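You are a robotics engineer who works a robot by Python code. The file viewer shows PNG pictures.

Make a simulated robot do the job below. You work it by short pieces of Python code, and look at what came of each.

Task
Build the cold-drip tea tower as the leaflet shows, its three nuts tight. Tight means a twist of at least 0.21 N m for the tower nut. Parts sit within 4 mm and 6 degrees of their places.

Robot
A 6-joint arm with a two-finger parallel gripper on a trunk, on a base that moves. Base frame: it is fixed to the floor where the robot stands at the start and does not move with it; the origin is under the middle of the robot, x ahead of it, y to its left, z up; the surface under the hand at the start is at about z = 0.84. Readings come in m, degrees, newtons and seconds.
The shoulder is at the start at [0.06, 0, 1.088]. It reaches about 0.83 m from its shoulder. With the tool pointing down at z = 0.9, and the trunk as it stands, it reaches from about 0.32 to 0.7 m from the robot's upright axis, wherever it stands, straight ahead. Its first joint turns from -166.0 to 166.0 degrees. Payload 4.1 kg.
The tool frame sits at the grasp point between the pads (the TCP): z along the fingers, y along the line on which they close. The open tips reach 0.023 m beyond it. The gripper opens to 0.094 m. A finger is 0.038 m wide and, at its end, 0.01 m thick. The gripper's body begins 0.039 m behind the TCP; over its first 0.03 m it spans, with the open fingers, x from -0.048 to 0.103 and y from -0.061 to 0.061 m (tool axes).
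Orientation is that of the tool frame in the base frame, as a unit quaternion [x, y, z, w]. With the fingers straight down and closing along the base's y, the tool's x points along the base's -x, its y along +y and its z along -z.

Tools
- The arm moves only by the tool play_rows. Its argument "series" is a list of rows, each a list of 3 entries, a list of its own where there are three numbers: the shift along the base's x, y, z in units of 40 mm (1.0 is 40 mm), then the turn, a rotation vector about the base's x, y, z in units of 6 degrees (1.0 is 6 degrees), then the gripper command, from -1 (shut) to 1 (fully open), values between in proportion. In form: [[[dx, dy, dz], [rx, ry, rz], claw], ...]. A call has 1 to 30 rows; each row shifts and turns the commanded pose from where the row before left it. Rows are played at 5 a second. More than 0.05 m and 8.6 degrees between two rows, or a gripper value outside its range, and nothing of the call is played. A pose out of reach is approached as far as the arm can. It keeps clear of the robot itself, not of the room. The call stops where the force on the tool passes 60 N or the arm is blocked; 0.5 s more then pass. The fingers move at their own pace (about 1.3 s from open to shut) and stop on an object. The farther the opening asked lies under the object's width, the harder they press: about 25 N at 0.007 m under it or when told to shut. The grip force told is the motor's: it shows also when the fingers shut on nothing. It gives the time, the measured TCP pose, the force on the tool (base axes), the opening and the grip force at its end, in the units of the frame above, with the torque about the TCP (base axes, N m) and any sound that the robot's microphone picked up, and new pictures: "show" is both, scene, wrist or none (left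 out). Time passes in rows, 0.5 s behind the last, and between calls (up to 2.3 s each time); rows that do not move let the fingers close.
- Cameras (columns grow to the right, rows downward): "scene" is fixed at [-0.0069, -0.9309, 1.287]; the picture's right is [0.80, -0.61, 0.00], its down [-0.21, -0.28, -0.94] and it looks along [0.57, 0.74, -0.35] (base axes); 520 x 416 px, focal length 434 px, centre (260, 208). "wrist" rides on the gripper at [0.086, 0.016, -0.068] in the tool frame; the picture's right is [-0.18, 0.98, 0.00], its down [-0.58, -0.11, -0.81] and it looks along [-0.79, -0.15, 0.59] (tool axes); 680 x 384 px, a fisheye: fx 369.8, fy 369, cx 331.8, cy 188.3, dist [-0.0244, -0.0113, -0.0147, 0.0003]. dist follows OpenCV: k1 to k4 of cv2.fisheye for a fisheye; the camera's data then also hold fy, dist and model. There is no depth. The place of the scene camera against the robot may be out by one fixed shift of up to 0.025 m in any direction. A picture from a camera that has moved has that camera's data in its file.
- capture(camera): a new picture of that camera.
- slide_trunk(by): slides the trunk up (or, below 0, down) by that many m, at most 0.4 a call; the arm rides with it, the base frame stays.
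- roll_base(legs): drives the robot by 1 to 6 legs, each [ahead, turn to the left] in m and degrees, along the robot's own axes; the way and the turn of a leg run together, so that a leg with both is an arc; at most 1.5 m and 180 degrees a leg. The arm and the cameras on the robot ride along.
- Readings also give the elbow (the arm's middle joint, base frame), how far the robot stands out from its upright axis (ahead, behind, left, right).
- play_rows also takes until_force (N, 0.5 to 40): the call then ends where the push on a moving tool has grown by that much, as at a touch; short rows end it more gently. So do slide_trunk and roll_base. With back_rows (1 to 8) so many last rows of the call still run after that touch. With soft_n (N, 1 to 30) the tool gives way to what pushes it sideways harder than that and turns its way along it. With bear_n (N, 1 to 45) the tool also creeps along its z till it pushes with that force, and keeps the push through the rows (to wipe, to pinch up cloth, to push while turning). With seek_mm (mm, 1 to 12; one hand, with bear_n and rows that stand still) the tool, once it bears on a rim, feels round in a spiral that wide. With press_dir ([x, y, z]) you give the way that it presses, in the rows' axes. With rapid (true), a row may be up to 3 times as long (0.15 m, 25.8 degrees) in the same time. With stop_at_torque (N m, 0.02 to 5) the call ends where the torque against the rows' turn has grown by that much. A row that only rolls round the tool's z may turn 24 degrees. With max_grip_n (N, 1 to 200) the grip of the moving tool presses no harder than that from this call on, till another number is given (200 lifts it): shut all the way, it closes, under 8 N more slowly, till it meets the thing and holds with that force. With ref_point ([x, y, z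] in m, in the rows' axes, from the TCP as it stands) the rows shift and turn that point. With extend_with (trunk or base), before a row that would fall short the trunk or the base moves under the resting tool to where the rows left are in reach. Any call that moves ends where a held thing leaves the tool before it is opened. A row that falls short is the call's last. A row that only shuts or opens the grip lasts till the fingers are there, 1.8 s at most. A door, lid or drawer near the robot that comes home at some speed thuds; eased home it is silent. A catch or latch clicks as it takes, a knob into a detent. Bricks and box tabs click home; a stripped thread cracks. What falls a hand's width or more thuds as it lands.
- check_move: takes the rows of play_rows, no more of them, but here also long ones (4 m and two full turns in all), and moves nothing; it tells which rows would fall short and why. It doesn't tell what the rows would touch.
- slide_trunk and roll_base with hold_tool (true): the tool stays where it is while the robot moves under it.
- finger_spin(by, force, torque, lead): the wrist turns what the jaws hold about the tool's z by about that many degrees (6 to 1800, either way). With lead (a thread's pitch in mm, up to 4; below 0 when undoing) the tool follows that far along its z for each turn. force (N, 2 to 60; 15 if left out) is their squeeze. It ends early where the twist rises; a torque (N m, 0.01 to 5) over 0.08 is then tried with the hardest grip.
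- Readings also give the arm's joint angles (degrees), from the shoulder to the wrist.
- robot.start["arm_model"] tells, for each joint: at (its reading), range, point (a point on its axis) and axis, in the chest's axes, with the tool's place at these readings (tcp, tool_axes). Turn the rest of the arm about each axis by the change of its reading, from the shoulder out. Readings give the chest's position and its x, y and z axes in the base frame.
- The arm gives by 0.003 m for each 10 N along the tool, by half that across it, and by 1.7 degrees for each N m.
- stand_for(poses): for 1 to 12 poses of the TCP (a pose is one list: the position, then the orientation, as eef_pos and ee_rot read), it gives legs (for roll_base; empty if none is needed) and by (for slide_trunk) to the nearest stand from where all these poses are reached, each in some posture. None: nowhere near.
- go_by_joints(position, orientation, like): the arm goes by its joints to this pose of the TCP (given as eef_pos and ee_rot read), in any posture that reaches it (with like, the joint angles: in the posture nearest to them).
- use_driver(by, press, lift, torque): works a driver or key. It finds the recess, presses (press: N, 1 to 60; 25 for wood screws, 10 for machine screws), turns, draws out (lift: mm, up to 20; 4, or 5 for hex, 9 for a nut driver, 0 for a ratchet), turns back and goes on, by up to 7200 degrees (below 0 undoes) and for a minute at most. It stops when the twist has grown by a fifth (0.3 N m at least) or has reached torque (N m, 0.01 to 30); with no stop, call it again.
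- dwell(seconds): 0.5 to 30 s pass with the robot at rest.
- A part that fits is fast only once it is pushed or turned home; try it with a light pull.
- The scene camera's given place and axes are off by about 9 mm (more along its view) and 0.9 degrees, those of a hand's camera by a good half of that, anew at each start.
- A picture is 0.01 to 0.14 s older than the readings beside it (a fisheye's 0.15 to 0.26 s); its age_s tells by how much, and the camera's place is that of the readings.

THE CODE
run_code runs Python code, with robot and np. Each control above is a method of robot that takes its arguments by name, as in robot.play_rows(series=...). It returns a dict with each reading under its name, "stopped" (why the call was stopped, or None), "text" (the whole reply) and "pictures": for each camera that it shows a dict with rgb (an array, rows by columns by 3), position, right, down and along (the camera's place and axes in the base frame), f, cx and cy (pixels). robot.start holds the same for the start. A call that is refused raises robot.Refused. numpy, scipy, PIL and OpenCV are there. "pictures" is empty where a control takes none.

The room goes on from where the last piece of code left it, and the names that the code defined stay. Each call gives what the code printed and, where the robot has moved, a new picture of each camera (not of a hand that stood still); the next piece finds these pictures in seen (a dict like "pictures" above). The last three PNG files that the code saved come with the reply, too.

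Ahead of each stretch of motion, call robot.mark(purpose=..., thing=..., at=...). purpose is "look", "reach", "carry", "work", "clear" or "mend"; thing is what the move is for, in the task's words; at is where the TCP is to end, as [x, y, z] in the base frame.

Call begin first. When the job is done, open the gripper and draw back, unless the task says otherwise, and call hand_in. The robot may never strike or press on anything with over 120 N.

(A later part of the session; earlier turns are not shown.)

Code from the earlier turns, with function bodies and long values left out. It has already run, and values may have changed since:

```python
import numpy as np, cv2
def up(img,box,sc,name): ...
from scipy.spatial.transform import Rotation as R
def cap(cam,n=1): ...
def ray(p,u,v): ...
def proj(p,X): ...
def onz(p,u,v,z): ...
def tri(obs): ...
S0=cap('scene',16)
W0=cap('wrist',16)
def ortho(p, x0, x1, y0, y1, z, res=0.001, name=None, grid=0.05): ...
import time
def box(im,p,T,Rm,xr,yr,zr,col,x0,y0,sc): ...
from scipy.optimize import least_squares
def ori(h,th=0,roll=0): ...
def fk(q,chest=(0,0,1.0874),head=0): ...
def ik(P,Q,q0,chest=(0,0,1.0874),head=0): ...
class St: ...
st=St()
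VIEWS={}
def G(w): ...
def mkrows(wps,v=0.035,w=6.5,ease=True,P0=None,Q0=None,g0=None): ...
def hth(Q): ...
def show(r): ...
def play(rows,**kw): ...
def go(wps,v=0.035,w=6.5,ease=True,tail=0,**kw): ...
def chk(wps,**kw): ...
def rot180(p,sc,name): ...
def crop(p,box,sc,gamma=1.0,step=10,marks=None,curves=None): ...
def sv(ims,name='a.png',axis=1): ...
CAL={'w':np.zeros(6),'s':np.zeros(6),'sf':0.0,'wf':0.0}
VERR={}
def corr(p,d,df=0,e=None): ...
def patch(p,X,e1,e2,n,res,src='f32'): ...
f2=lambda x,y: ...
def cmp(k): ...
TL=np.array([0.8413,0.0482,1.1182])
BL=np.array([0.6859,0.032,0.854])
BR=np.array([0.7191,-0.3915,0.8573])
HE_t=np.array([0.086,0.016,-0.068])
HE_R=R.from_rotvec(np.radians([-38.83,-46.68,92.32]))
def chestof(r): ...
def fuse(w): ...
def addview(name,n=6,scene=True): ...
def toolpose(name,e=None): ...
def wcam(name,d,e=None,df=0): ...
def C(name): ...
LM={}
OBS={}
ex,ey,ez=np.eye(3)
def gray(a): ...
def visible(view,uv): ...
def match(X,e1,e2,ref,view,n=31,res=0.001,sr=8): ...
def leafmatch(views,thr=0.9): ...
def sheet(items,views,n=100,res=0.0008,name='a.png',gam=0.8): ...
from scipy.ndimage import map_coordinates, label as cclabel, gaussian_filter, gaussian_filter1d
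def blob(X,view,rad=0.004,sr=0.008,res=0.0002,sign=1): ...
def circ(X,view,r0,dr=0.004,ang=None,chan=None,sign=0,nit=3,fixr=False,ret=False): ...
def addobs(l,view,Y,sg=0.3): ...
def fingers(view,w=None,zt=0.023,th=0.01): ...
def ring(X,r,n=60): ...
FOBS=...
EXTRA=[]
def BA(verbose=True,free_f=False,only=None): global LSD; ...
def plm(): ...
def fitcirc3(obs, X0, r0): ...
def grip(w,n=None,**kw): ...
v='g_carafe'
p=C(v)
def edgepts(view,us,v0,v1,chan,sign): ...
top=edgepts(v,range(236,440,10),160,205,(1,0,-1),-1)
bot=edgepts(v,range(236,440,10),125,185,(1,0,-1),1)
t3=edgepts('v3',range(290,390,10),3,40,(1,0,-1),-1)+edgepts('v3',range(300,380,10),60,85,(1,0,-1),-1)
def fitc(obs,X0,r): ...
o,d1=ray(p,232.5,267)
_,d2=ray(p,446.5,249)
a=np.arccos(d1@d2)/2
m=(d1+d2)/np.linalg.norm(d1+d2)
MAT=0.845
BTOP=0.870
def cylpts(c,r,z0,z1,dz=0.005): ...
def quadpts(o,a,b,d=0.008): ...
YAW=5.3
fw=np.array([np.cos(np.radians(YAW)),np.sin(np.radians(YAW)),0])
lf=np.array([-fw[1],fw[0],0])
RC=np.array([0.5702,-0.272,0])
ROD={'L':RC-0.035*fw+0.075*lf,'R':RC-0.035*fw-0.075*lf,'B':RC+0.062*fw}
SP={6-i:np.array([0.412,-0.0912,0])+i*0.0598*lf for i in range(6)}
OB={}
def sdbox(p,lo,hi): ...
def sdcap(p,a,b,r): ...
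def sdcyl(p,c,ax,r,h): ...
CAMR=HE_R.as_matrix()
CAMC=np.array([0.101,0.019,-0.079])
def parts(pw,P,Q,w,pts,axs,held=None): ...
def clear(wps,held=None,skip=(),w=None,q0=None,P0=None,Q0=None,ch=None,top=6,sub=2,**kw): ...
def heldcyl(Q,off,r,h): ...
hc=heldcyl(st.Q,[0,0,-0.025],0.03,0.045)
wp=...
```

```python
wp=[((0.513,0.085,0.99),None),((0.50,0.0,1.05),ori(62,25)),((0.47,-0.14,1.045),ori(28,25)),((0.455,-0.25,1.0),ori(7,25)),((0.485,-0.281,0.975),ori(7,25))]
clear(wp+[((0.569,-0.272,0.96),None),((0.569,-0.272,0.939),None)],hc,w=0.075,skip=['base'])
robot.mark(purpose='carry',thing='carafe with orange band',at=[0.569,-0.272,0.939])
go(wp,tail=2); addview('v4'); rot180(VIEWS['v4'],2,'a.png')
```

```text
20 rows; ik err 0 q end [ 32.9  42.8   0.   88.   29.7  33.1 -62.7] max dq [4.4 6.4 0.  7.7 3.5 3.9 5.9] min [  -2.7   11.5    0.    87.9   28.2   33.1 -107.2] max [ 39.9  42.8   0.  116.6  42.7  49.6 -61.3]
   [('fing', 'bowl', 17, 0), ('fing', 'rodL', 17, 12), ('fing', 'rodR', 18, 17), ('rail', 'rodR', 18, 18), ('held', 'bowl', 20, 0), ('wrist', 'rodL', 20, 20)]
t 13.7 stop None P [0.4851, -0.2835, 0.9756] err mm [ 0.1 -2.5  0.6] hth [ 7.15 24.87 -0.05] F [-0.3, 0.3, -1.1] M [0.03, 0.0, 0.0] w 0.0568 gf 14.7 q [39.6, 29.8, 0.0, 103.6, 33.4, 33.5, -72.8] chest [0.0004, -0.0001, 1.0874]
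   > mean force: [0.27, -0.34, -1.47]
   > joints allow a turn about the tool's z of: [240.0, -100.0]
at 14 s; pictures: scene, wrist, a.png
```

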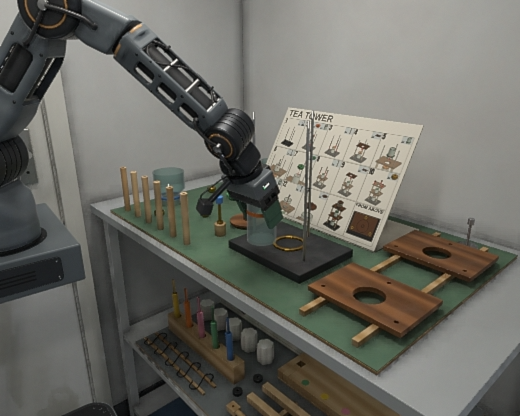

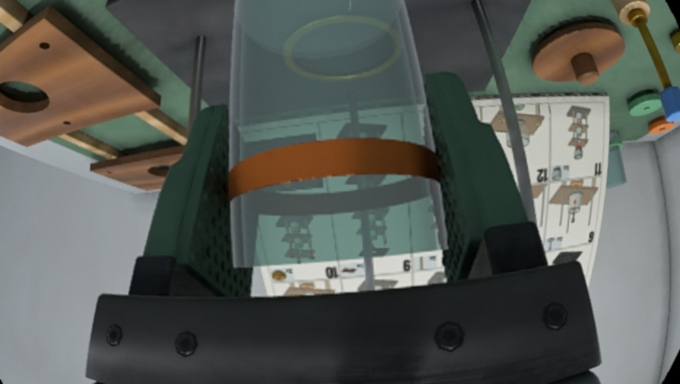

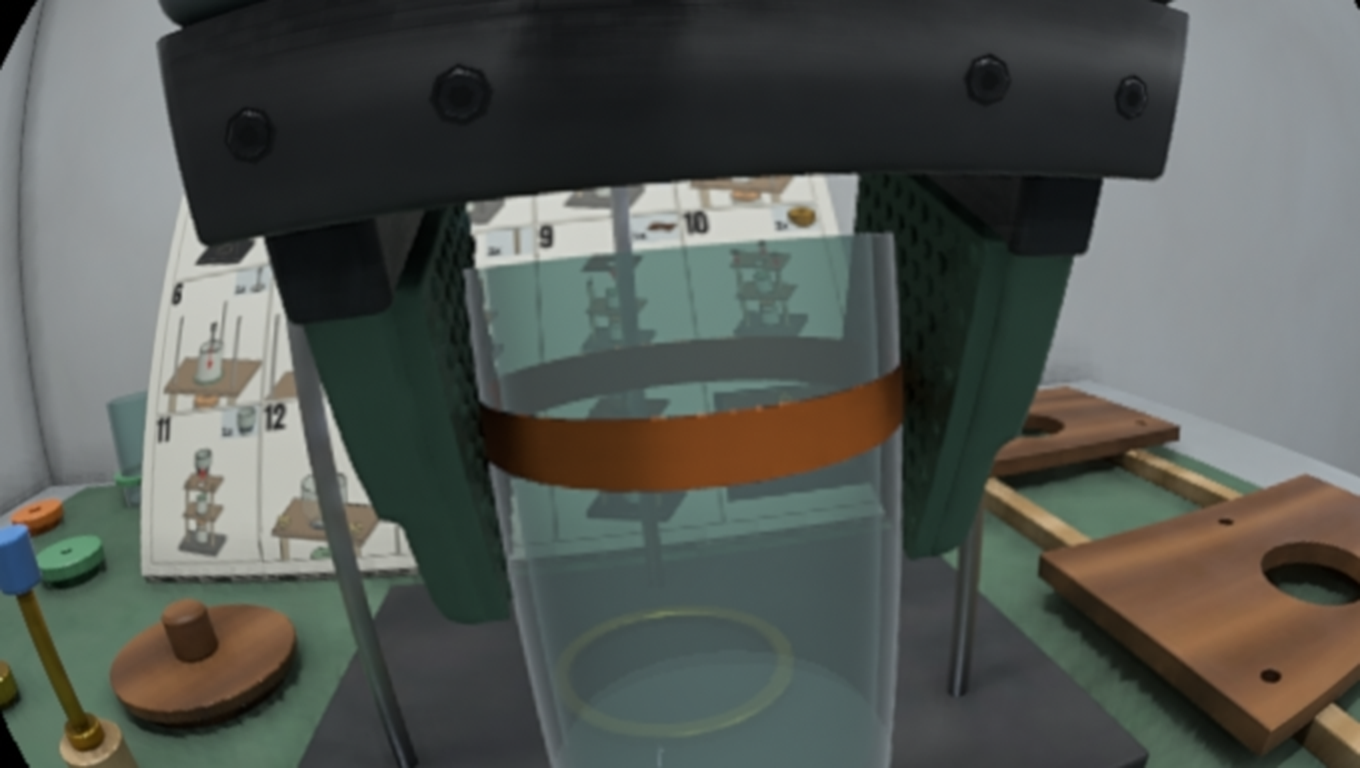

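```python
cmp('g_carafe');cmp('v4')
leafmatch(['v4'],0.9)
for l,v in [('p1L','v4'),('p1B','v4'),('green','v4'),('orange','v4'),('green','g_carafe')]:
    Y,d=blob(LM[l],v,0.0055 if l=='orange' else 0.0042,0.008); addobs(l,v,Y,0.4); print(l,v,Y-LM[l],d)
v='v4'; a=circ(LM['ring'],v,0.0365,0.004,chan=(1,0,-1),sign=-1); b=circ(LM['ring'],v,0.030,0.004,chan=(1,0,-1),sign=1); print(a,b); addobs('ring',v,(a[0]+b[0])/2,0.4)
BA(); plm()
def rodobs(c,view,z0,z1,hw=0.007,n=14,rr=0.003):
    """lateral offsets of a thin upright bar from c, as seen in view; returns list of (z,off,width,contrast,normal)"""
    p=C(view); d=np.array(c[:2])-p['position'][:2]; d/=np.linalg.norm(d); nrm=np.array([-d[1],d[0],0]); out=[]
    t=np.linspace(-hw-rr,hw+rr,121); dt=t[1]-t[0]
    for z in np.linspace(z0,z1,n):
        P=np.array([c[0],c[1],z])+t[None,:,None]*nrm+np.linspace(-.004,.004,7)[:,None,None]*ez; uv=proj(p,P).astype(np.float32)
        if not visible(view,uv): continue
        I=cv2.remap(p['f32'],uv[...,0],uv[...,1],cv2.INTER_CUBIC).mean(0); e=np.linalg.norm(gaussian_filter1d(I,1.5,axis=0,order=1,mode='nearest'),axis=1)
        best=(0,0,0)
        for wd in range(int(1.6*rr/dt),int(2.5*rr/dt)+1):
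            sc=np.sqrt(e[:-wd]*e[wd:]); k=sc.argmax()
            if sc[k]>best[0]: best=(sc[k],k,wd)
        out.append((z,t[best[1]]+best[2]*dt/2,best[2]*dt,best[0]))
    return np.array(out),nrm
def strip(c,view,z0=0.86,z1=1.175,hw=0.015,res=0.0004):
    p=C(view); d=np.array(c[:2])-p['position'][:2]; d/=np.linalg.norm(d); nrm=np.array([-d[1],d[0],0])
    t=np.arange(hw,-hw,-res); z=np.arange(z1,z0,-res); P=np.array([c[0],c[1],0])+t[None,:,None]*nrm+z[:,None,None]*ez; uv=proj(p,P).astype(np.float32)
    im=np.ascontiguousarray(cv2.remap(p['rgb'],uv[...,0],uv[...,1],cv2.INTER_CUBIC)); im[::8,len(t)//2]=(255,0,0); cv2.putText(im,view,(2,10),0,0.35,(255,255,0),1)
    for zz in np.arange(np.ceil(z0*50)/50,z1,0.02): j=int((z1-zz)/res); im[j,:6]=(255,255,0); cv2.putText(im,'%.2f'%zz,(0,j-2),0,0.28,(255,255,0),1)
    return im
sv([strip(ROD[k],v) for k in 'LRB' for v in ['v0','v1','v2','v4','S']],'a.png')
```

```text
g_carafe read-cmd [ 0.6 -1.8 -0.2] fk-cmd [-0.4 -0.8 -0.7] cam-cmd [-1.4  0.   0.5] rot read [ 0.06 -0.01  0.01] rot fk [ 0.07 -0.    0.  ]
v4 read-cmd [ 0.1 -2.5  0.6] fk-cmd [ 0.2 -1.  -0.4] cam-cmd [-0.4 -0.5 -0.2] rot read [-0.07  0.13  0.15] rot fk [-0.18  0.17  0.13]
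p1L v4 [ 0.0007 -0.0001  0.    ] 0.0076970235
p1B v4 [ 0.0016 -0.0006  0.    ] 0.007853862
green v4 [-0.0003  0.      0.    ] 0.0096489005
orange v4 [0.0008 0.0018 0.    ] 0.013153256
green g_carafe [ 0.0013 -0.0004  0.    ] 0.009022253
(array([ 0.5718, -0.2715,  0.8752]), np.float64(0.03606464343110265), 0.29, 90) (array([ 0.5719, -0.2713,  0.8752]), np.float64(0.030760485674565245), 0.31, 90)
w [-3.8 -1.7  6.7] [-0.18  0.34  0.09] sd [0.5 0.3 0.8] [0.09 0.1  0.06] s [6.2 2.5 6.8] [-0.02 -0.6   0.03] fing [0.0186 0.0012 0.0218] cost 16.0
g_carafe 1 rms 0.1 e [-0.2  0.3 -0. ] [0.   0.   0.02] []
v0 21 rms 0.07 e [ 0.4  0.2 -0.2] [ 0.01 -0.04 -0.  ] []
v1 35 rms 0.06 e [-0.2  0.   0.2] [-0.02 -0.01  0.  ] []
v2 30 rms 0.05 e [-0.1 -0.1  0.2] [-0.01  0.01  0.02] []
v3 5 rms 0.03 e [ 0.2 -0.2 -0.1] [-0.01  0.02 -0.03] []
v4 11 rms 0.1 e [-0.1 -0.2 -0. ] [ 0.03  0.01 -0.02] []
S 36 rms 0.07 e   []
green [0.6825 0.1073 0.867 ] [1.2 0.9 1. ]
orange [0.7646 0.247  0.8658] [1.6 1.5 1.3]
sp6 [ 0.4124 -0.0912  0.975 ] [0.6 0.6 1. ]
sp5 [ 0.4067 -0.0322  0.9754] [1.2 1.7 2.1]
sp4 [0.4014 0.0274 0.975 ] [0.5 0.6 0.9]
sp3 [0.3957 0.0869 0.975 ] [0.6 0.9 0.9]
sp2 [0.3848 0.1607 0.975 ] [0. 0. 0.]
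p1L [ 0.5058 -0.4432  0.872 ] [1.  0.8 1.2]
p1R [ 0.5196 -0.5925  0.872 ] [1.2 1.1 1.2]
p1B [ 0.6094 -0.509   0.8721] [1.2 1.  1.2]
ring [ 0.57   -0.2717  0.8765] [1.  0.5 1.1]
at 14 s; pictures: a.png
```

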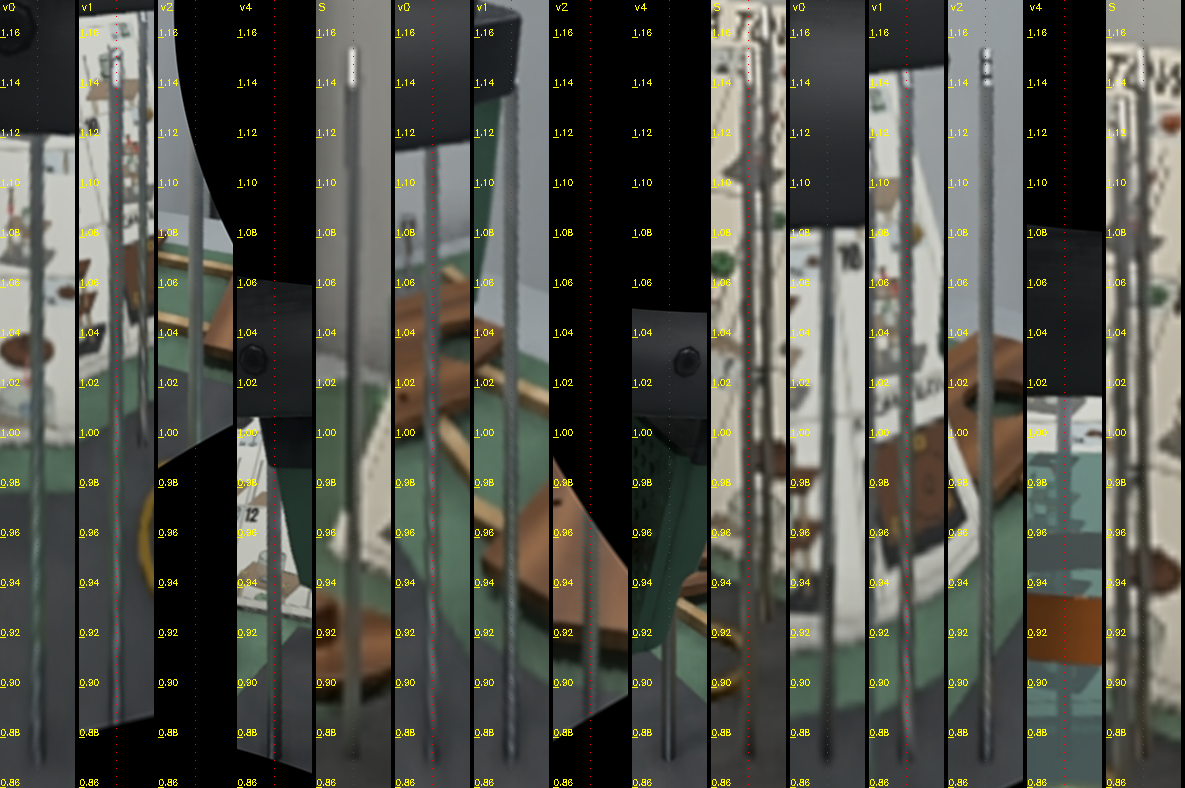

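```python
def now():
    r=st.r; ch,hd=chestof(r); p,q,_,_=fk(r['joint angles'],ch,hd); return (np.array(r['eef_pos'])+2*p)/3, R.concatenate([R.from_quat(r['ee_rot']),q]).mean()
def pn(): p,q=now(); print('   now',p,hth(q),'d mm',np.round((p-st.P)*1000,1))
go([((0.55,-0.274,0.968),None),((0.5685,-0.2712,0.955),None)],v=0.025,tail=2); pn()
```

```text
t 15.2 stop None P [0.5701, -0.2722, 0.9545] err mm [ 1.6 -1.  -0.5] hth [ 7.15 24.87 -0.05] F [-0.6, -0.6, -1.9] M [0.0, 0.02, 0.0] w 0.0568 gf 14.8 q [32.7, 41.5, 0.0, 87.3, 27.8, 34.9, -60.6] chest [0.0005, -0.0001, 1.0874]
   > mean force: [0.39, -0.18, -1.34]
   > joints allow a turn about the tool's z of: [230.0, -110.0]
   now [ 0.5706 -0.2718  0.9539] [ 7.16 24.8  -0.08] d mm [ 2.1 -0.6 -1.1]
at 15 s; pictures: scene, wrist
```

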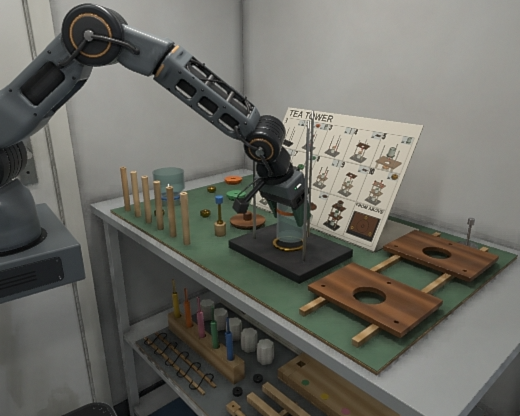

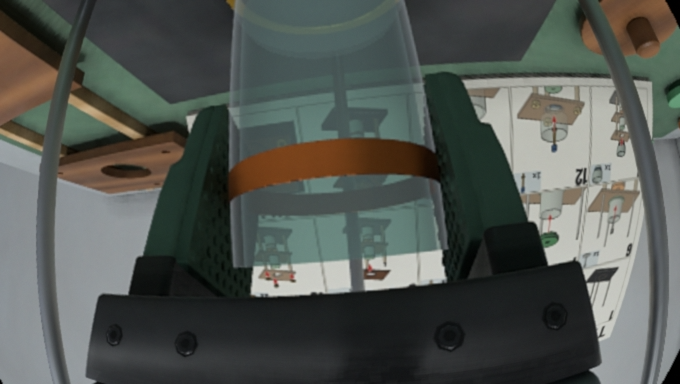

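```python
addview('v5'); cmp('v5')
ROBS={}
def rodmeas(k,view,z0,z1,n=10,hw=0.004,minc=1.0,c=None):
    c=ROD[k] if c is None else c
    o,nrm=rodobs(c,view,z0,z1,hw,n)
    if len(o)<3: return None
    o=o[o[:,3]>minc]; m=np.median(o[:,1]); o=o[np.abs(o[:,1]-m)<0.0009]
    ROBS[(k,view)]=np.array([proj(C(view),np.array([c[0],c[1],z])+off*nrm) for z,off,_,_ in o])
    print(k,view,len(o),'off',np.round(o[:,1]*1000,1),'w',np.round(np.median(o[:,2])*1000,1))
def rays(p,uv): return np.array([ray(p,u,v)[1] for u,v in uv])
def rodres(p,c,dirs_cam):
    d=dirs_cam@np.array([p['right'],p['down'],p['along']]); t=np.array(c[:2])-p['position'][:2]
    return (d[:,0]*t[1]-d[:,1]*t[0])/np.linalg.norm(t)*p['f']
def camdirs(view,uv):
    p=C(view); return rays(p,uv)@np.array([p['right'],p['down'],p['along']]).T
for k,v,z0,z1 in [('L','v0',0.89,1.11),('L','v1',0.90,1.13),('L','v2',1.02,1.09),('L','v4',0.885,0.99),('L','S',0.9,1.13),('R','v0',0.9,1.1),('R','v1',0.9,1.11),('R','v4',0.878,0.905),('B','v0',0.9,1.07),('B','v1',0.92,1.13),('B','v2',0.9,1.13),('B','v4',0.94,1.005),('L','v5',0.93,0.98),('R','v5',0.92,0.98),('B','v5',0.935,0.99)]: rodmeas(k,v,z0,z1)
leafmatch(['v5'],0.9)
for k in 'LRB': LM['rod'+k]=np.array([ROD[k][0],ROD[k][1],1.0])
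def BA(verbose=True,use=None):
    views=sorted({v for (_,v) in list(OBS)+list(ROBS) if v!='S' and (use is None or v in use)}); ok=set(views)|{'S'}
    lms=[l for l in LM if sum(1 for (a,v) in OBS if a==l and v in ok)>=2 or l.startswith('rod')]
    li={l:i for i,l in enumerate(lms)}
    byv={v:np.array([(li[l],*o) for (l,vv),o in OBS.items() if vv==v and l in li]).reshape(-1,4) for v in views+['S']}
    rv={v:[(li['rod'+k],camdirs(v,uv)) for (k,vv),uv in ROBS.items() if vv==v] for v in views+['S']}
    nv=len(views); K=17; x0=np.r_[CAL['w'],CAL['s'],CAL['wf'],CAL['sf'],CAL['fing'],np.ravel([VERR.get(v,np.zeros(6)) for v in views]),np.ravel([LM[l] for l in lms])]
    rob=lambda r:np.sign(r)*np.sqrt(8*(np.sqrt(1+r*r/4)-1))
    def f(x):
        L=x[K+6*nv:].reshape(-1,3); out=[x[:3]/0.004,x[3:6]/0.008,x[6:9]/0.02,x[9:12]/0.016,x[12:14]/1e-4,(x[14:17]-[0.0175,0.0005,0.0225])/[0.0015,0.001,0.001],[(L[li['rod'+k]][2]-1)*1000 for k in 'LRB']]
        out.append((x[K:K+6*nv].reshape(-1,6)/[.0005,.0005,.0005,.0012,.0012,.0012]).ravel())
        for v,a in byv.items():
            p=corr(S0,x[6:12],x[13]) if v=='S' else wcam(v,x[:6],x[K+6*views.index(v):K+6+6*views.index(v)],x[12])
            if len(a): out.append(rob(((proj(p,L[a[:,0].astype(int)])-a[:,1:3])/a[:,3:4]).ravel()))
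            for i,dc in rv[v]: out.append(rob(rodres(p,L[i],dc)/0.6))
        pc=dict(W0); pc['position']=HE_t+x[:3]; pc['right'],pc['down'],pc['along']=(HE_R*R.from_rotvec(x[3:6])).as_matrix().T
        X=np.array([[sx*x[14],sy*(VIEWS[v]['gw']/2+x[15]),x[16]] for v,sx,sy,u,w_ in FOBS]); out.append(((proj(pc,X)-np.array([o[3:] for o in FOBS]))/0.8).ravel())
        for fn in EXTRA: out.append(np.ravel(fn(lambda l:L[li[l]])))
        return np.concatenate(out)
    r=least_squares(f,x0,x_scale=0.001,method='lm',max_nfev=12*len(x0))
    x=r.x; CAL['w']=x[:6];CAL['s']=x[6:12];CAL['wf']=x[12];CAL['sf']=x[13];CAL['fing']=x[14:17]
    for i,v in enumerate(views): VERR[v]=x[K+6*i:K+6+6*i]
    for l in lms: LM[l]=x[K+6*nv+3*li[l]:][:3].copy()
    for k in 'LRB': ROD[k]=LM['rod'+k]*[1,1,0]
    cov=np.linalg.inv(r.jac.T@r.jac); sd=np.sqrt(np.diag(cov))
    global LSD; LSD={l:sd[K+6*nv+3*li[l]:][:3] for l in lms}
    if verbose:
        print('w',np.round(x[:3]*1000,1),np.round(np.degrees(x[3:6]),2),'sd',np.round(sd[:3]*1000,1),np.round(np.degrees(sd[3:6]),2),'s',np.round(x[6:9]*1000,1),np.round(np.degrees(x[9:12]),2),'fing',x[14:17],'cost',round(r.cost,1))
        for v,a in byv.items():
            e=np.array([proj(C(v),LM[lms[int(i)]])-[u,w_] for i,u,w_,sg in a]).reshape(-1,2); print(v,len(a),'rms',np.round(np.sqrt((e**2).mean()),2) if len(a) else '','e',np.round(VERR[v][:3]*1000,1) if v!='S' else '',np.round(np.degrees(VERR[v][3:]),2) if v!='S' else '',[lms[int(a[i,0])] for i in range(len(a)) if np.linalg.norm(e[i])>1.3],[(lms[i],round(float(rodres(C(v),LM[lms[i]],dc).mean()),2)) for i,dc in rv[v]])
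t0=time.time(); BA(); print(time.time()-t0); plm(); print(toolpose('v5')[0])
```

```text
v5 read-cmd [ 1.6 -1.  -0.5] fk-cmd [ 1.9 -0.4 -1.4] cam-cmd [ 3.1 -0.  -0.5] rot read [-0.07  0.13  0.15] rot fk [-0.14  0.26  0.17]
L v0 7 off [-0.3  1.   0.5  0.4  0.5  0.5  0.6] w 5.5
L v1 5 off [1.2 0.5 0.4 0.4 0.4] w 5.6
L v2 9 off [ 0.7 -0.8 -0.8  0.2 -0.2 -0.5  0.2 -0.2  0. ] w 5.5
L v4 9 off [-0.4 -0.5  0.2  0.2  0.3  0.4  0.4  0.4  0.4] w 5.7
L S 8 off [ 0.8  0.8  0.6  0.6  0.5 -0.1  0.1  0.8] w 5.5
R v0 5 off [0.1 0.3 0.2 0.6 0.4] w 5.5
R v1 5 off [0.4 0.8 0.4 0.4 0.4] w 5.7
R v4 9 off [0.6 0.6 0.6 0.7 0.6 0.6 0.6 0.4 0.4] w 5.7
B v0 10 off [-0.2  0.3  0.4 -0.4  0.6  0.4 -0.2  0.3 -0.3  0.2] w 5.5
B v1 8 off [ 0.3 -0.1  0.1  0.1 -0.1  0.4  0.2  0.3] w 5.3
B v2 7 off [ 0.9 -0.2  0.2 -0.1 -0.1 -0.2 -0.2] w 5.7
B v4 6 off [0.5 0.3 0.8 0.  0.5 0.4] w 5.7
L v5 9 off [0.2 0.2 0.5 0.3 0.3 0.4 0.4 0.4 0.4] w 5.7
R v5 10 off [0.7 0.7 0.7 1.  0.6 0.6 0.6 0.6 0.6 0.6] w 5.9
B v5 7 off [0.5 0.4 0.6 0.6 0.5 0.5 0.6] w 5.6
w [-4.1 -1.8  6.3] [-0.08  0.35  0.12] sd [0.4 0.2 0.7] [0.07 0.08 0.05] s [6.5 2.2 7.5] [-0.03 -0.63  0.09] fing [0.0186 0.0011 0.0215] cost 40.2
g_carafe 1 rms 0.11 e [-0.2  0.3 -0. ] [0.   0.   0.02] [] []
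v0 21 rms 0.06 e [ 0.6  0.1 -0.2] [-0.   -0.05  0.02] [] [('rodL', -0.1), ('rodR', 0.1), ('rodB', 0.12)]
v1 35 rms 0.06 e [-0.2 -0.1  0.2] [-0.04 -0.02  0.02] [] [('rodL', -0.25), ('rodR', -0.02), ('rodB', 0.07)]
v2 30 rms 0.06 e [ 0.1 -0.1  0.2] [-0.05  0.03  0.01] [] [('rodL', 0.14), ('rodB', -0.09)]
v3 5 rms 0.03 e [ 0.2 -0.1 -0.1] [ 0.01  0.03 -0.03] [] []
v4 11 rms 0.1 e [-0.3 -0.1  0. ] [ 0.02  0.03 -0.03] [] [('rodL', 0.19), ('rodR', -0.03), ('rodB', -0.11)]
v5 6 rms 0.18 e [-0.2 -0.1 -0.1] [ 0.08  0.03 -0.01] [] [('rodL', 0.0), ('rodR', -0.03), ('rodB', -0.01)]
S 36 rms 0.07 e   [] [('rodL', -0.07)]
3.2164204120635986
green [0.6821 0.1071 0.8672] [1.1 0.9 1. ]
orange [0.7642 0.2469 0.8659] [1.5 1.4 1.3]
sp6 [ 0.4124 -0.0912  0.9753] [0.6 0.5 1. ]
sp5 [ 0.4068 -0.0321  0.9757] [1.2 1.6 2. ]
sp4 [0.4014 0.0274 0.9753] [0.5 0.6 0.9]
sp3 [0.3957 0.0869 0.9753] [0.5 0.9 0.9]
sp2 [0.3848 0.1607 0.975 ] [0. 0. 0.]
p1L [ 0.5056 -0.4431  0.8721] [0.8 0.7 1. ]
p1R [ 0.5194 -0.5922  0.8721] [1.  1.  1.1]
p1B [ 0.609  -0.5087  0.8721] [1.1 0.9 1. ]
ring [ 0.5697 -0.2716  0.8766] [0.9 0.4 1. ]
rodL [ 0.5282 -0.2002  1.    ] [0.5 0.3 1. ]
rodR [ 0.5424 -0.3494  1.    ] [0.7 0.5 1. ]
rodB [ 0.6316 -0.2659  1.    ] [0.7 0.4 1. ]
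[ 0.5707 -0.2718  0.954 ]
at 15 s; pictures: none, as the robot has not moved
```

```python
def sync(view=None):
    st.P,st.Q=toolpose(view) if view else now()
sync('v5')
go([((0.5682,-0.2718,0.951),None),((0.5682,-0.2718,0.932),None)],v=0.003,ease=False,until_force=3); pn()
```

```text
t 17.2 stop stopped in row 8: the force on the tool changed by as much as was asked; the commanded pose now lies on the row's line, as far along as the tool got P [0.5653, -0.2729, 0.9412] err mm [-2.9 -1.1  9.2] hth [ 7.15 24.87 -0.05] F [0.3, -0.3, 0.1] M [0.02, 0.06, 0.02] w 0.0568 gf 14.6 q [33.0, 42.3, 0.0, 88.4, 29.3, 33.4, -62.6] chest [0.0005, -0.0001, 1.0874]
   > joints allow a turn about the tool's z of: [230.0, -110.0]
   > stopped in row 8: the force on the tool changed by as much as was asked; the commanded pose now lies on the row's line, as far along as the tool got
   now [ 0.5662 -0.2723  0.9411] [ 7.16 24.8  -0.04] d mm [ 0.9  0.6 -0.1]
at 17 s; pictures: scene, wrist
```

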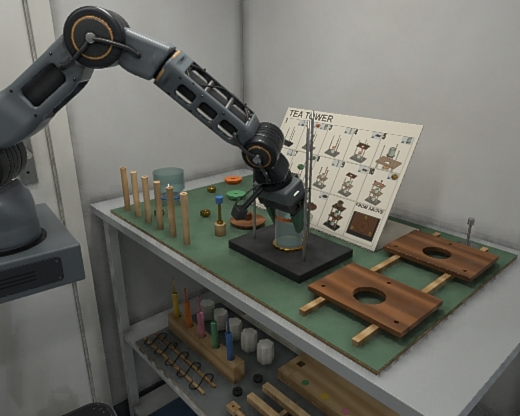

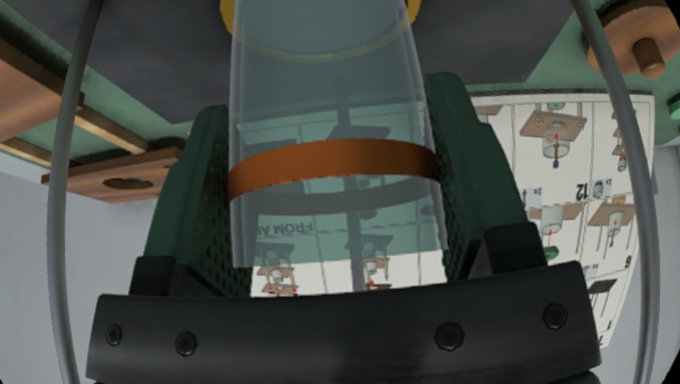

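```python
def locate(view,verbose=True):
    a=np.array([(*LM[l],*o) for (l,vv),o in OBS.items() if vv==view]).reshape(-1,6); rv=[(ROD[k],camdirs(view,uv)) for (k,vv),uv in ROBS.items() if vv==view]
    sp=VIEWS[view].get('sp',0.0006)
    def f(e):
        p=wcam(view,CAL['w'],e); out=[e[:3]/sp,e[3:]/0.0013]
        if len(a): out.append(((proj(p,a[:,:3])-a[:,3:5])/np.maximum(a[:,5:6],0.3)).ravel())
        for c,dc in rv: out.append(rodres(p,c,dc)/0.6)
        return np.concatenate(out)
    r=least_squares(f,np.zeros(6),x_scale=0.001,loss='soft_l1',f_scale=2); VERR[view]=r.x; sd=np.sqrt(np.diag(np.linalg.inv(r.jac.T@r.jac)))
    P,Q=toolpose(view)
    if verbose: print(view,'n',len(a),len(rv),'P',P,hth(Q),'e',np.round(r.x[:3]*1000,1),np.round(np.degrees(r.x[3:]),2),'sd',np.round(sd[:3]*1000,1),'cost',round(r.cost,1),'vs cmd',np.round((P-VIEWS[view]['Pc'])*1000,1))
    return P,Q
addview('v6'); leafmatch(['v6'],0.9)
for k,z0,z1 in [('L',0.92,0.97),('R',0.91,0.97),('B',0.925,0.975)]: rodmeas(k,'v6',z0,z1)
P6,Q6=locate('v6')
for nm,v,uv in [('sp2 foot','g_carafe',(600,76))]: pass
cur=[ring([0.5697,-0.2716,0.869],0.029),ring([0.5697,-0.2716,0.9595],0.029)]
sv([crop(C('S:v6'),(262,200,315,260),14,0.7,curves=cur),crop(C('v6'),(210,0,430,100),4,0.7,curves=cur)])
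```

```text
L v6 10 off [0.9 0.9 0.8 0.9 0.9 0.9 0.8 0.9 0.9 0.9] w 5.9
R v6 9 off [-0.1 -0.1  0.1 -0.1 -0.1 -0.1 -0.1 -0.1 -0.1] w 6.0
B v6 8 off [0.7 0.6 0.7 0.6 0.6 0.6 0.6 1.2] w 5.7
v6 n 5 3 P [ 0.5666 -0.2724  0.9414] [ 7.11 24.81 -0.03] e [ 0.6 -0.6  0.3] [ 0.02 -0.02 -0.05] sd [0.1 0.1 0.3] cost 4.5 vs cmd [1.3 0.5 0.2]
at 17 s; pictures: a.png
```

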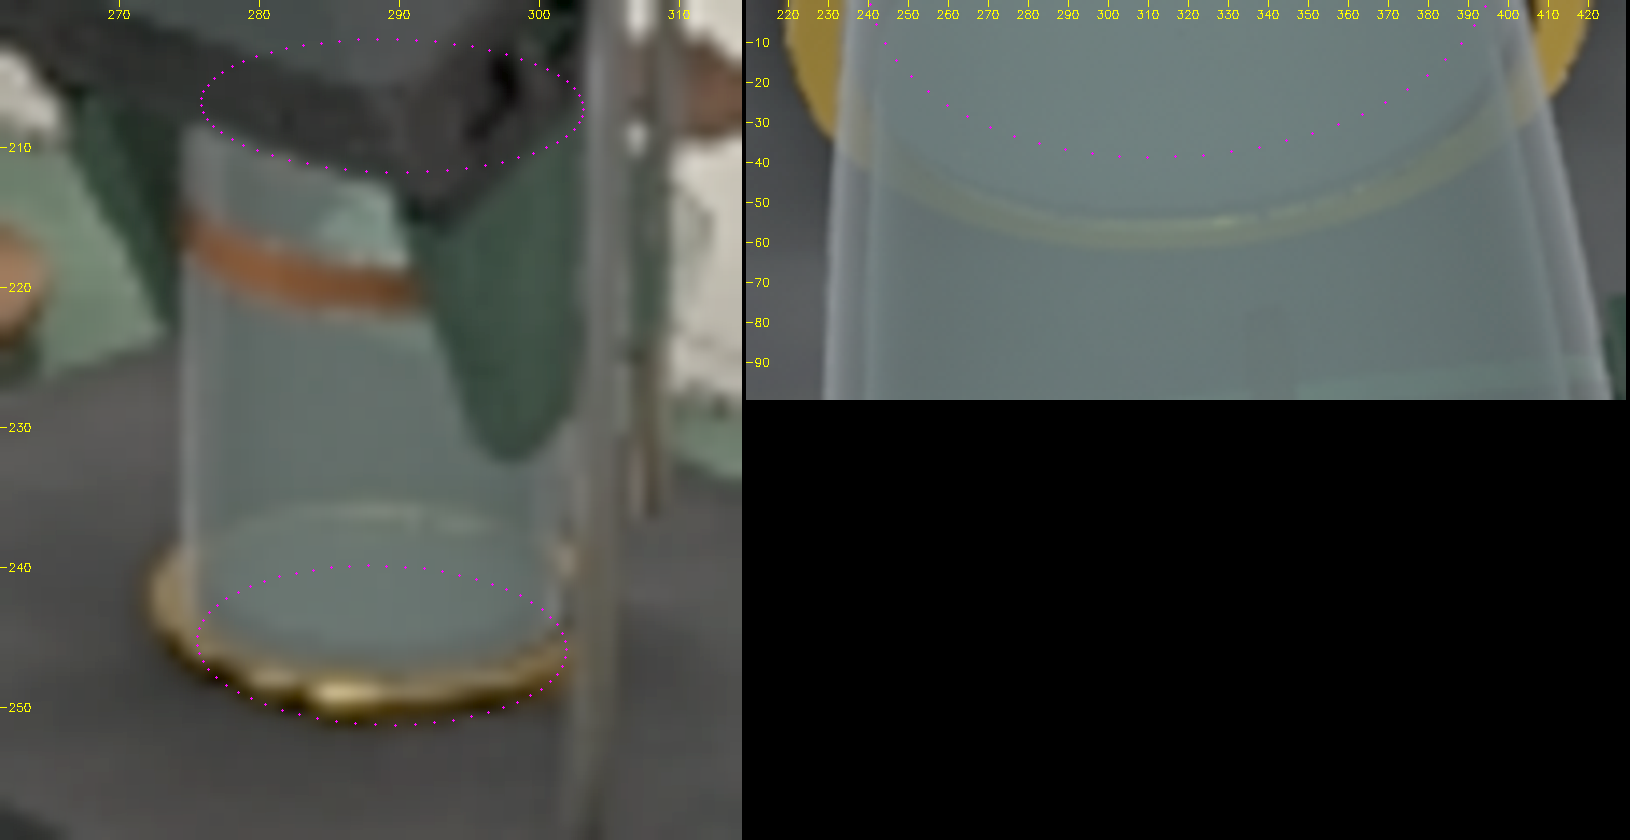

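```python
def planeview(view,X,half,res,gam=0.7):
    n=int(2*half/res); im=patch(C(view),np.array(X,float),-ey,-ex,n,res,'rgb')[0]; im=np.ascontiguousarray((255*(im/255.)**gam).astype(np.uint8)); cv2.drawMarker(im,(n//2,n//2),(255,0,0),cv2.MARKER_CROSS,9,1); cv2.putText(im,view,(2,10),0,0.35,(255,255,0),1); return im
f2=lambda x,y:(679.5-x/2,383.5-y/2)
print('BL',tri([(C('v0'),858/2-.5,281/2-.5),(C('v1'),*f2(689,643)),(C('S'),845/3-.5,667/3-.5),(C('v4'),*f2(390,586))]))
print('BR',tri([(C('v0'),566/2-.5,333/2-.5),(C('v1'),*f2(988,562)),(C('S'),1057/3-.5,750/3-.5),(C('v2'),*f2(1198,658))]))
print('FR',tri([(C('v0'),468/2-.5,162/2-.5),(C('v1'),*f2(1122,727)),(C('S'),899/3-.5,828/3-.5),(C('v4'),*f2(1146,753))]))
print('mat FR',tri([(C('v0'),149/2-.5,158/2-.5),(C('v1'),*f2(1355,678)),(C('S'),290+523/6-.5,190+1094/6-.5)]))
print('mat BL',tri([(C('v2'),*f2(210,620)),(C('v1'),*f2(192,505)),(C('v0'),1222/2-.5,382/2-.5)]))
sv([crop(C('v6'),(140,0,520,130),4,0.6)],'a.png')
```

```text
BL (array([ 0.6428, -0.156 ,  0.8709]), [array([-0. , -0.6]), array([0.5, 0.2]), array([-0.1, -0.7]), array([-1.6, -1.1])])
BR (array([ 0.662 , -0.3717,  0.8712]), [array([-0.8,  0.2]), array([ 0.4, -0. ]), array([-0. , -0.3]), array([ 0.3, -0.7])])
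FR (array([ 0.498 , -0.3865,  0.8698]), [array([-0.8,  1.3]), array([-0.4, -0.4]), array([-0.1, -0. ]), array([ 2.5, -2. ])])
mat FR (array([ 0.4312, -0.6301,  0.8472]), [array([-0. ,  0.4]), array([ 0. , -1.1]), array([ 0.7, -0.5])])
mat BL (array([0.8818, 0.2924, 0.8502]), [array([-0.1, -0.3]), array([0. , 0.7]), array([ 0.1, -0.4])])
at 17 s; pictures: a.png
```

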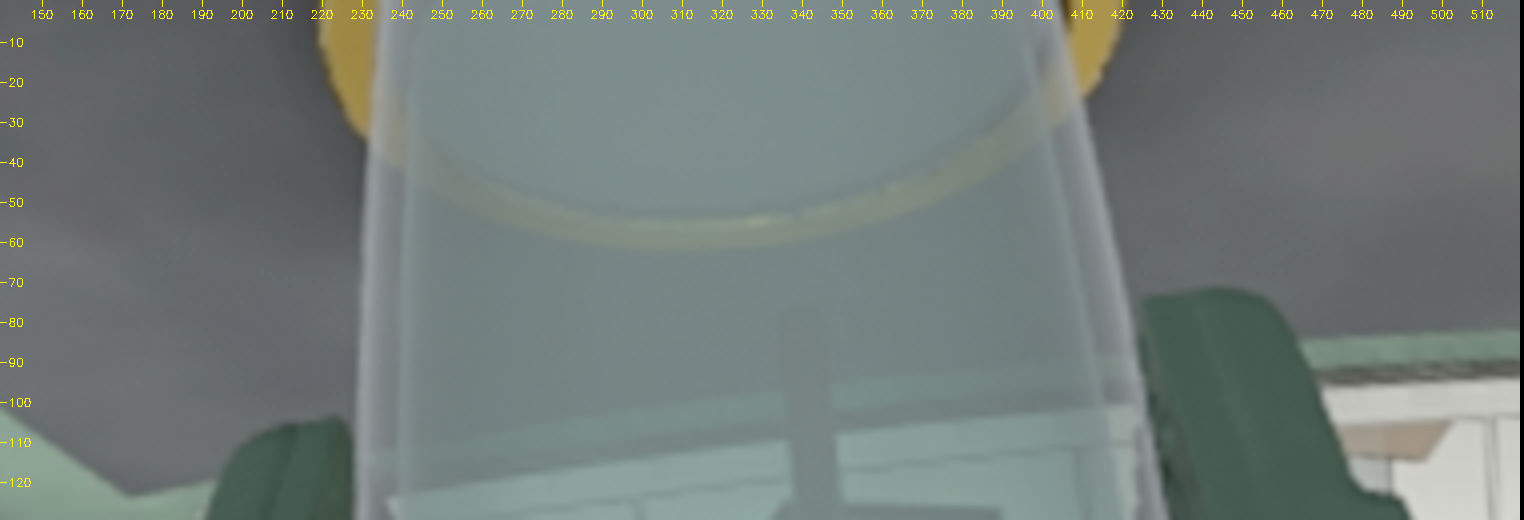

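```python
sync('v6')
go([((0.5683,-0.2718,0.9405),None),((0.5683,-0.2718,0.931),None)],v=0.002,ease=False,until_force=4); pn()
addview('v7'); leafmatch(['v7'],0.9)
for k,z0,z1 in [('L',0.92,0.97),('R',0.91,0.97),('B',0.925,0.975)]: rodmeas(k,'v7',z0,z1)
locate('v7'); sv([crop(C('S:v7'),(262,200,315,260),14,0.7),crop(C('v7'),(210,0,430,100),4,0.7)])
```

```text
t 19.0 stop stopped in row 6: the force on the tool changed by as much as was asked; the commanded pose now lies on the row's line, as far along as the tool got P [0.5686, -0.2702, 0.9363] err mm [0.3 1.6 5.3] hth [ 7.15 25.   -0.06] F [-0.5, 0.0, 0.2] M [-0.01, -0.06, 0.0] w 0.0568 gf 14.7 q [32.8, 43.0, 0.0, 88.1, 29.7, 32.9, -62.8] chest [0.0004, -0.0001, 1.0873]
   > joints allow a turn about the tool's z of: [230.0, -110.0]
   > stopped in row 6: the force on the tool changed by as much as was asked; the commanded pose now lies on the row's line, as far along as the tool got
   now [ 0.5687 -0.2708  0.9362] [ 7.13 24.92 -0.05] d mm [ 0.1 -0.6 -0.1]
L v7 10 off [0.2 0.3 0.2 0.2 0.2 0.2 0.3 0.2 0.2 0.3] w 5.8
R v7 10 off [ 0.5  0.4  0.5 -0.1  0.4  0.3  0.3  0.3  0.3  0.3] w 6.0
B v7 8 off [0.5 0.8 0.4 0.5 0.5 0.4 0.5 0.5] w 5.7
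v7 n 6 3 P [ 0.5686 -0.2712  0.9366] [ 7.13 24.92 -0.08] e [-0.1 -0.4  0.5] [-0.04 -0.    0.  ] sd [0.1 0.1 0.3] cost 6.2 vs cmd [-0.  -1.   0.3]
at 19 s; pictures: scene, wrist, a.png
```

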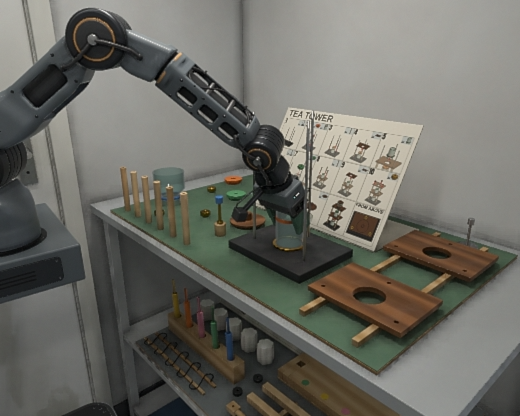

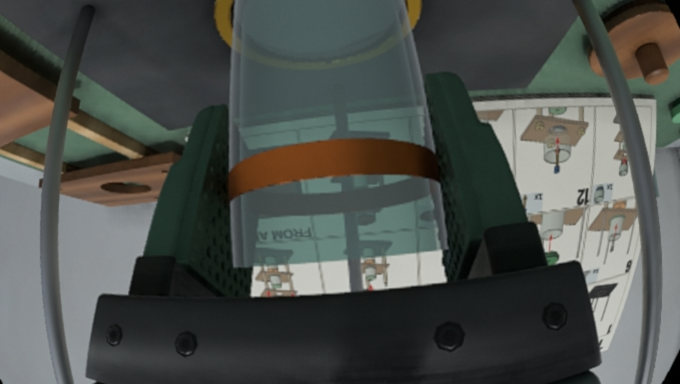

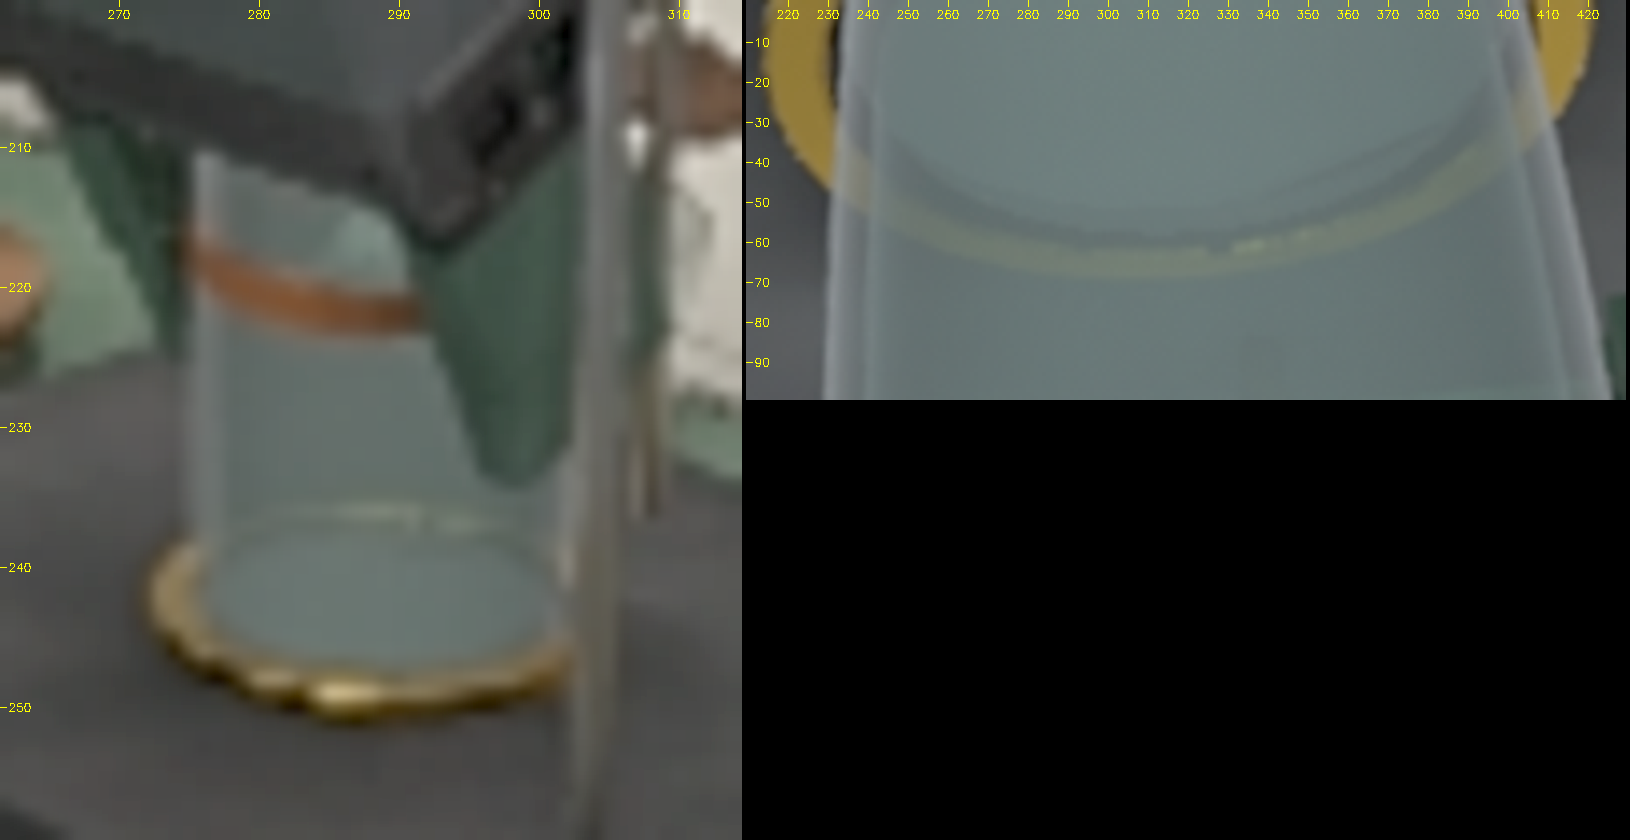

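```python
MAT=0.849; BTOP=0.871
sv([crop(C('v2'),(550,0,620,60),7,0.8),crop(C('g_carafe'),(20,110,170,280),5,0.8),crop(C('v3'),(60,110,135,205),7,0.8)],'a.png')
sv([crop(C('v4'),(515,0,680,200),5,0.8),crop(C('S'),(205,190,275,245),10,0.8)],'b.png')
sv([crop(C('v1'),(15,215,130,330),6,0.8) if False else crop(C('g_carafe'),(495,0,600,60),6,0.8),crop(C('v3'),(220,70,270,120),8,0.8),crop(C('v0'),(545,45,585,85),9,0.8)],'c.png')
```

```text
at 19 s; pictures: a.png, b.png, c.png
```

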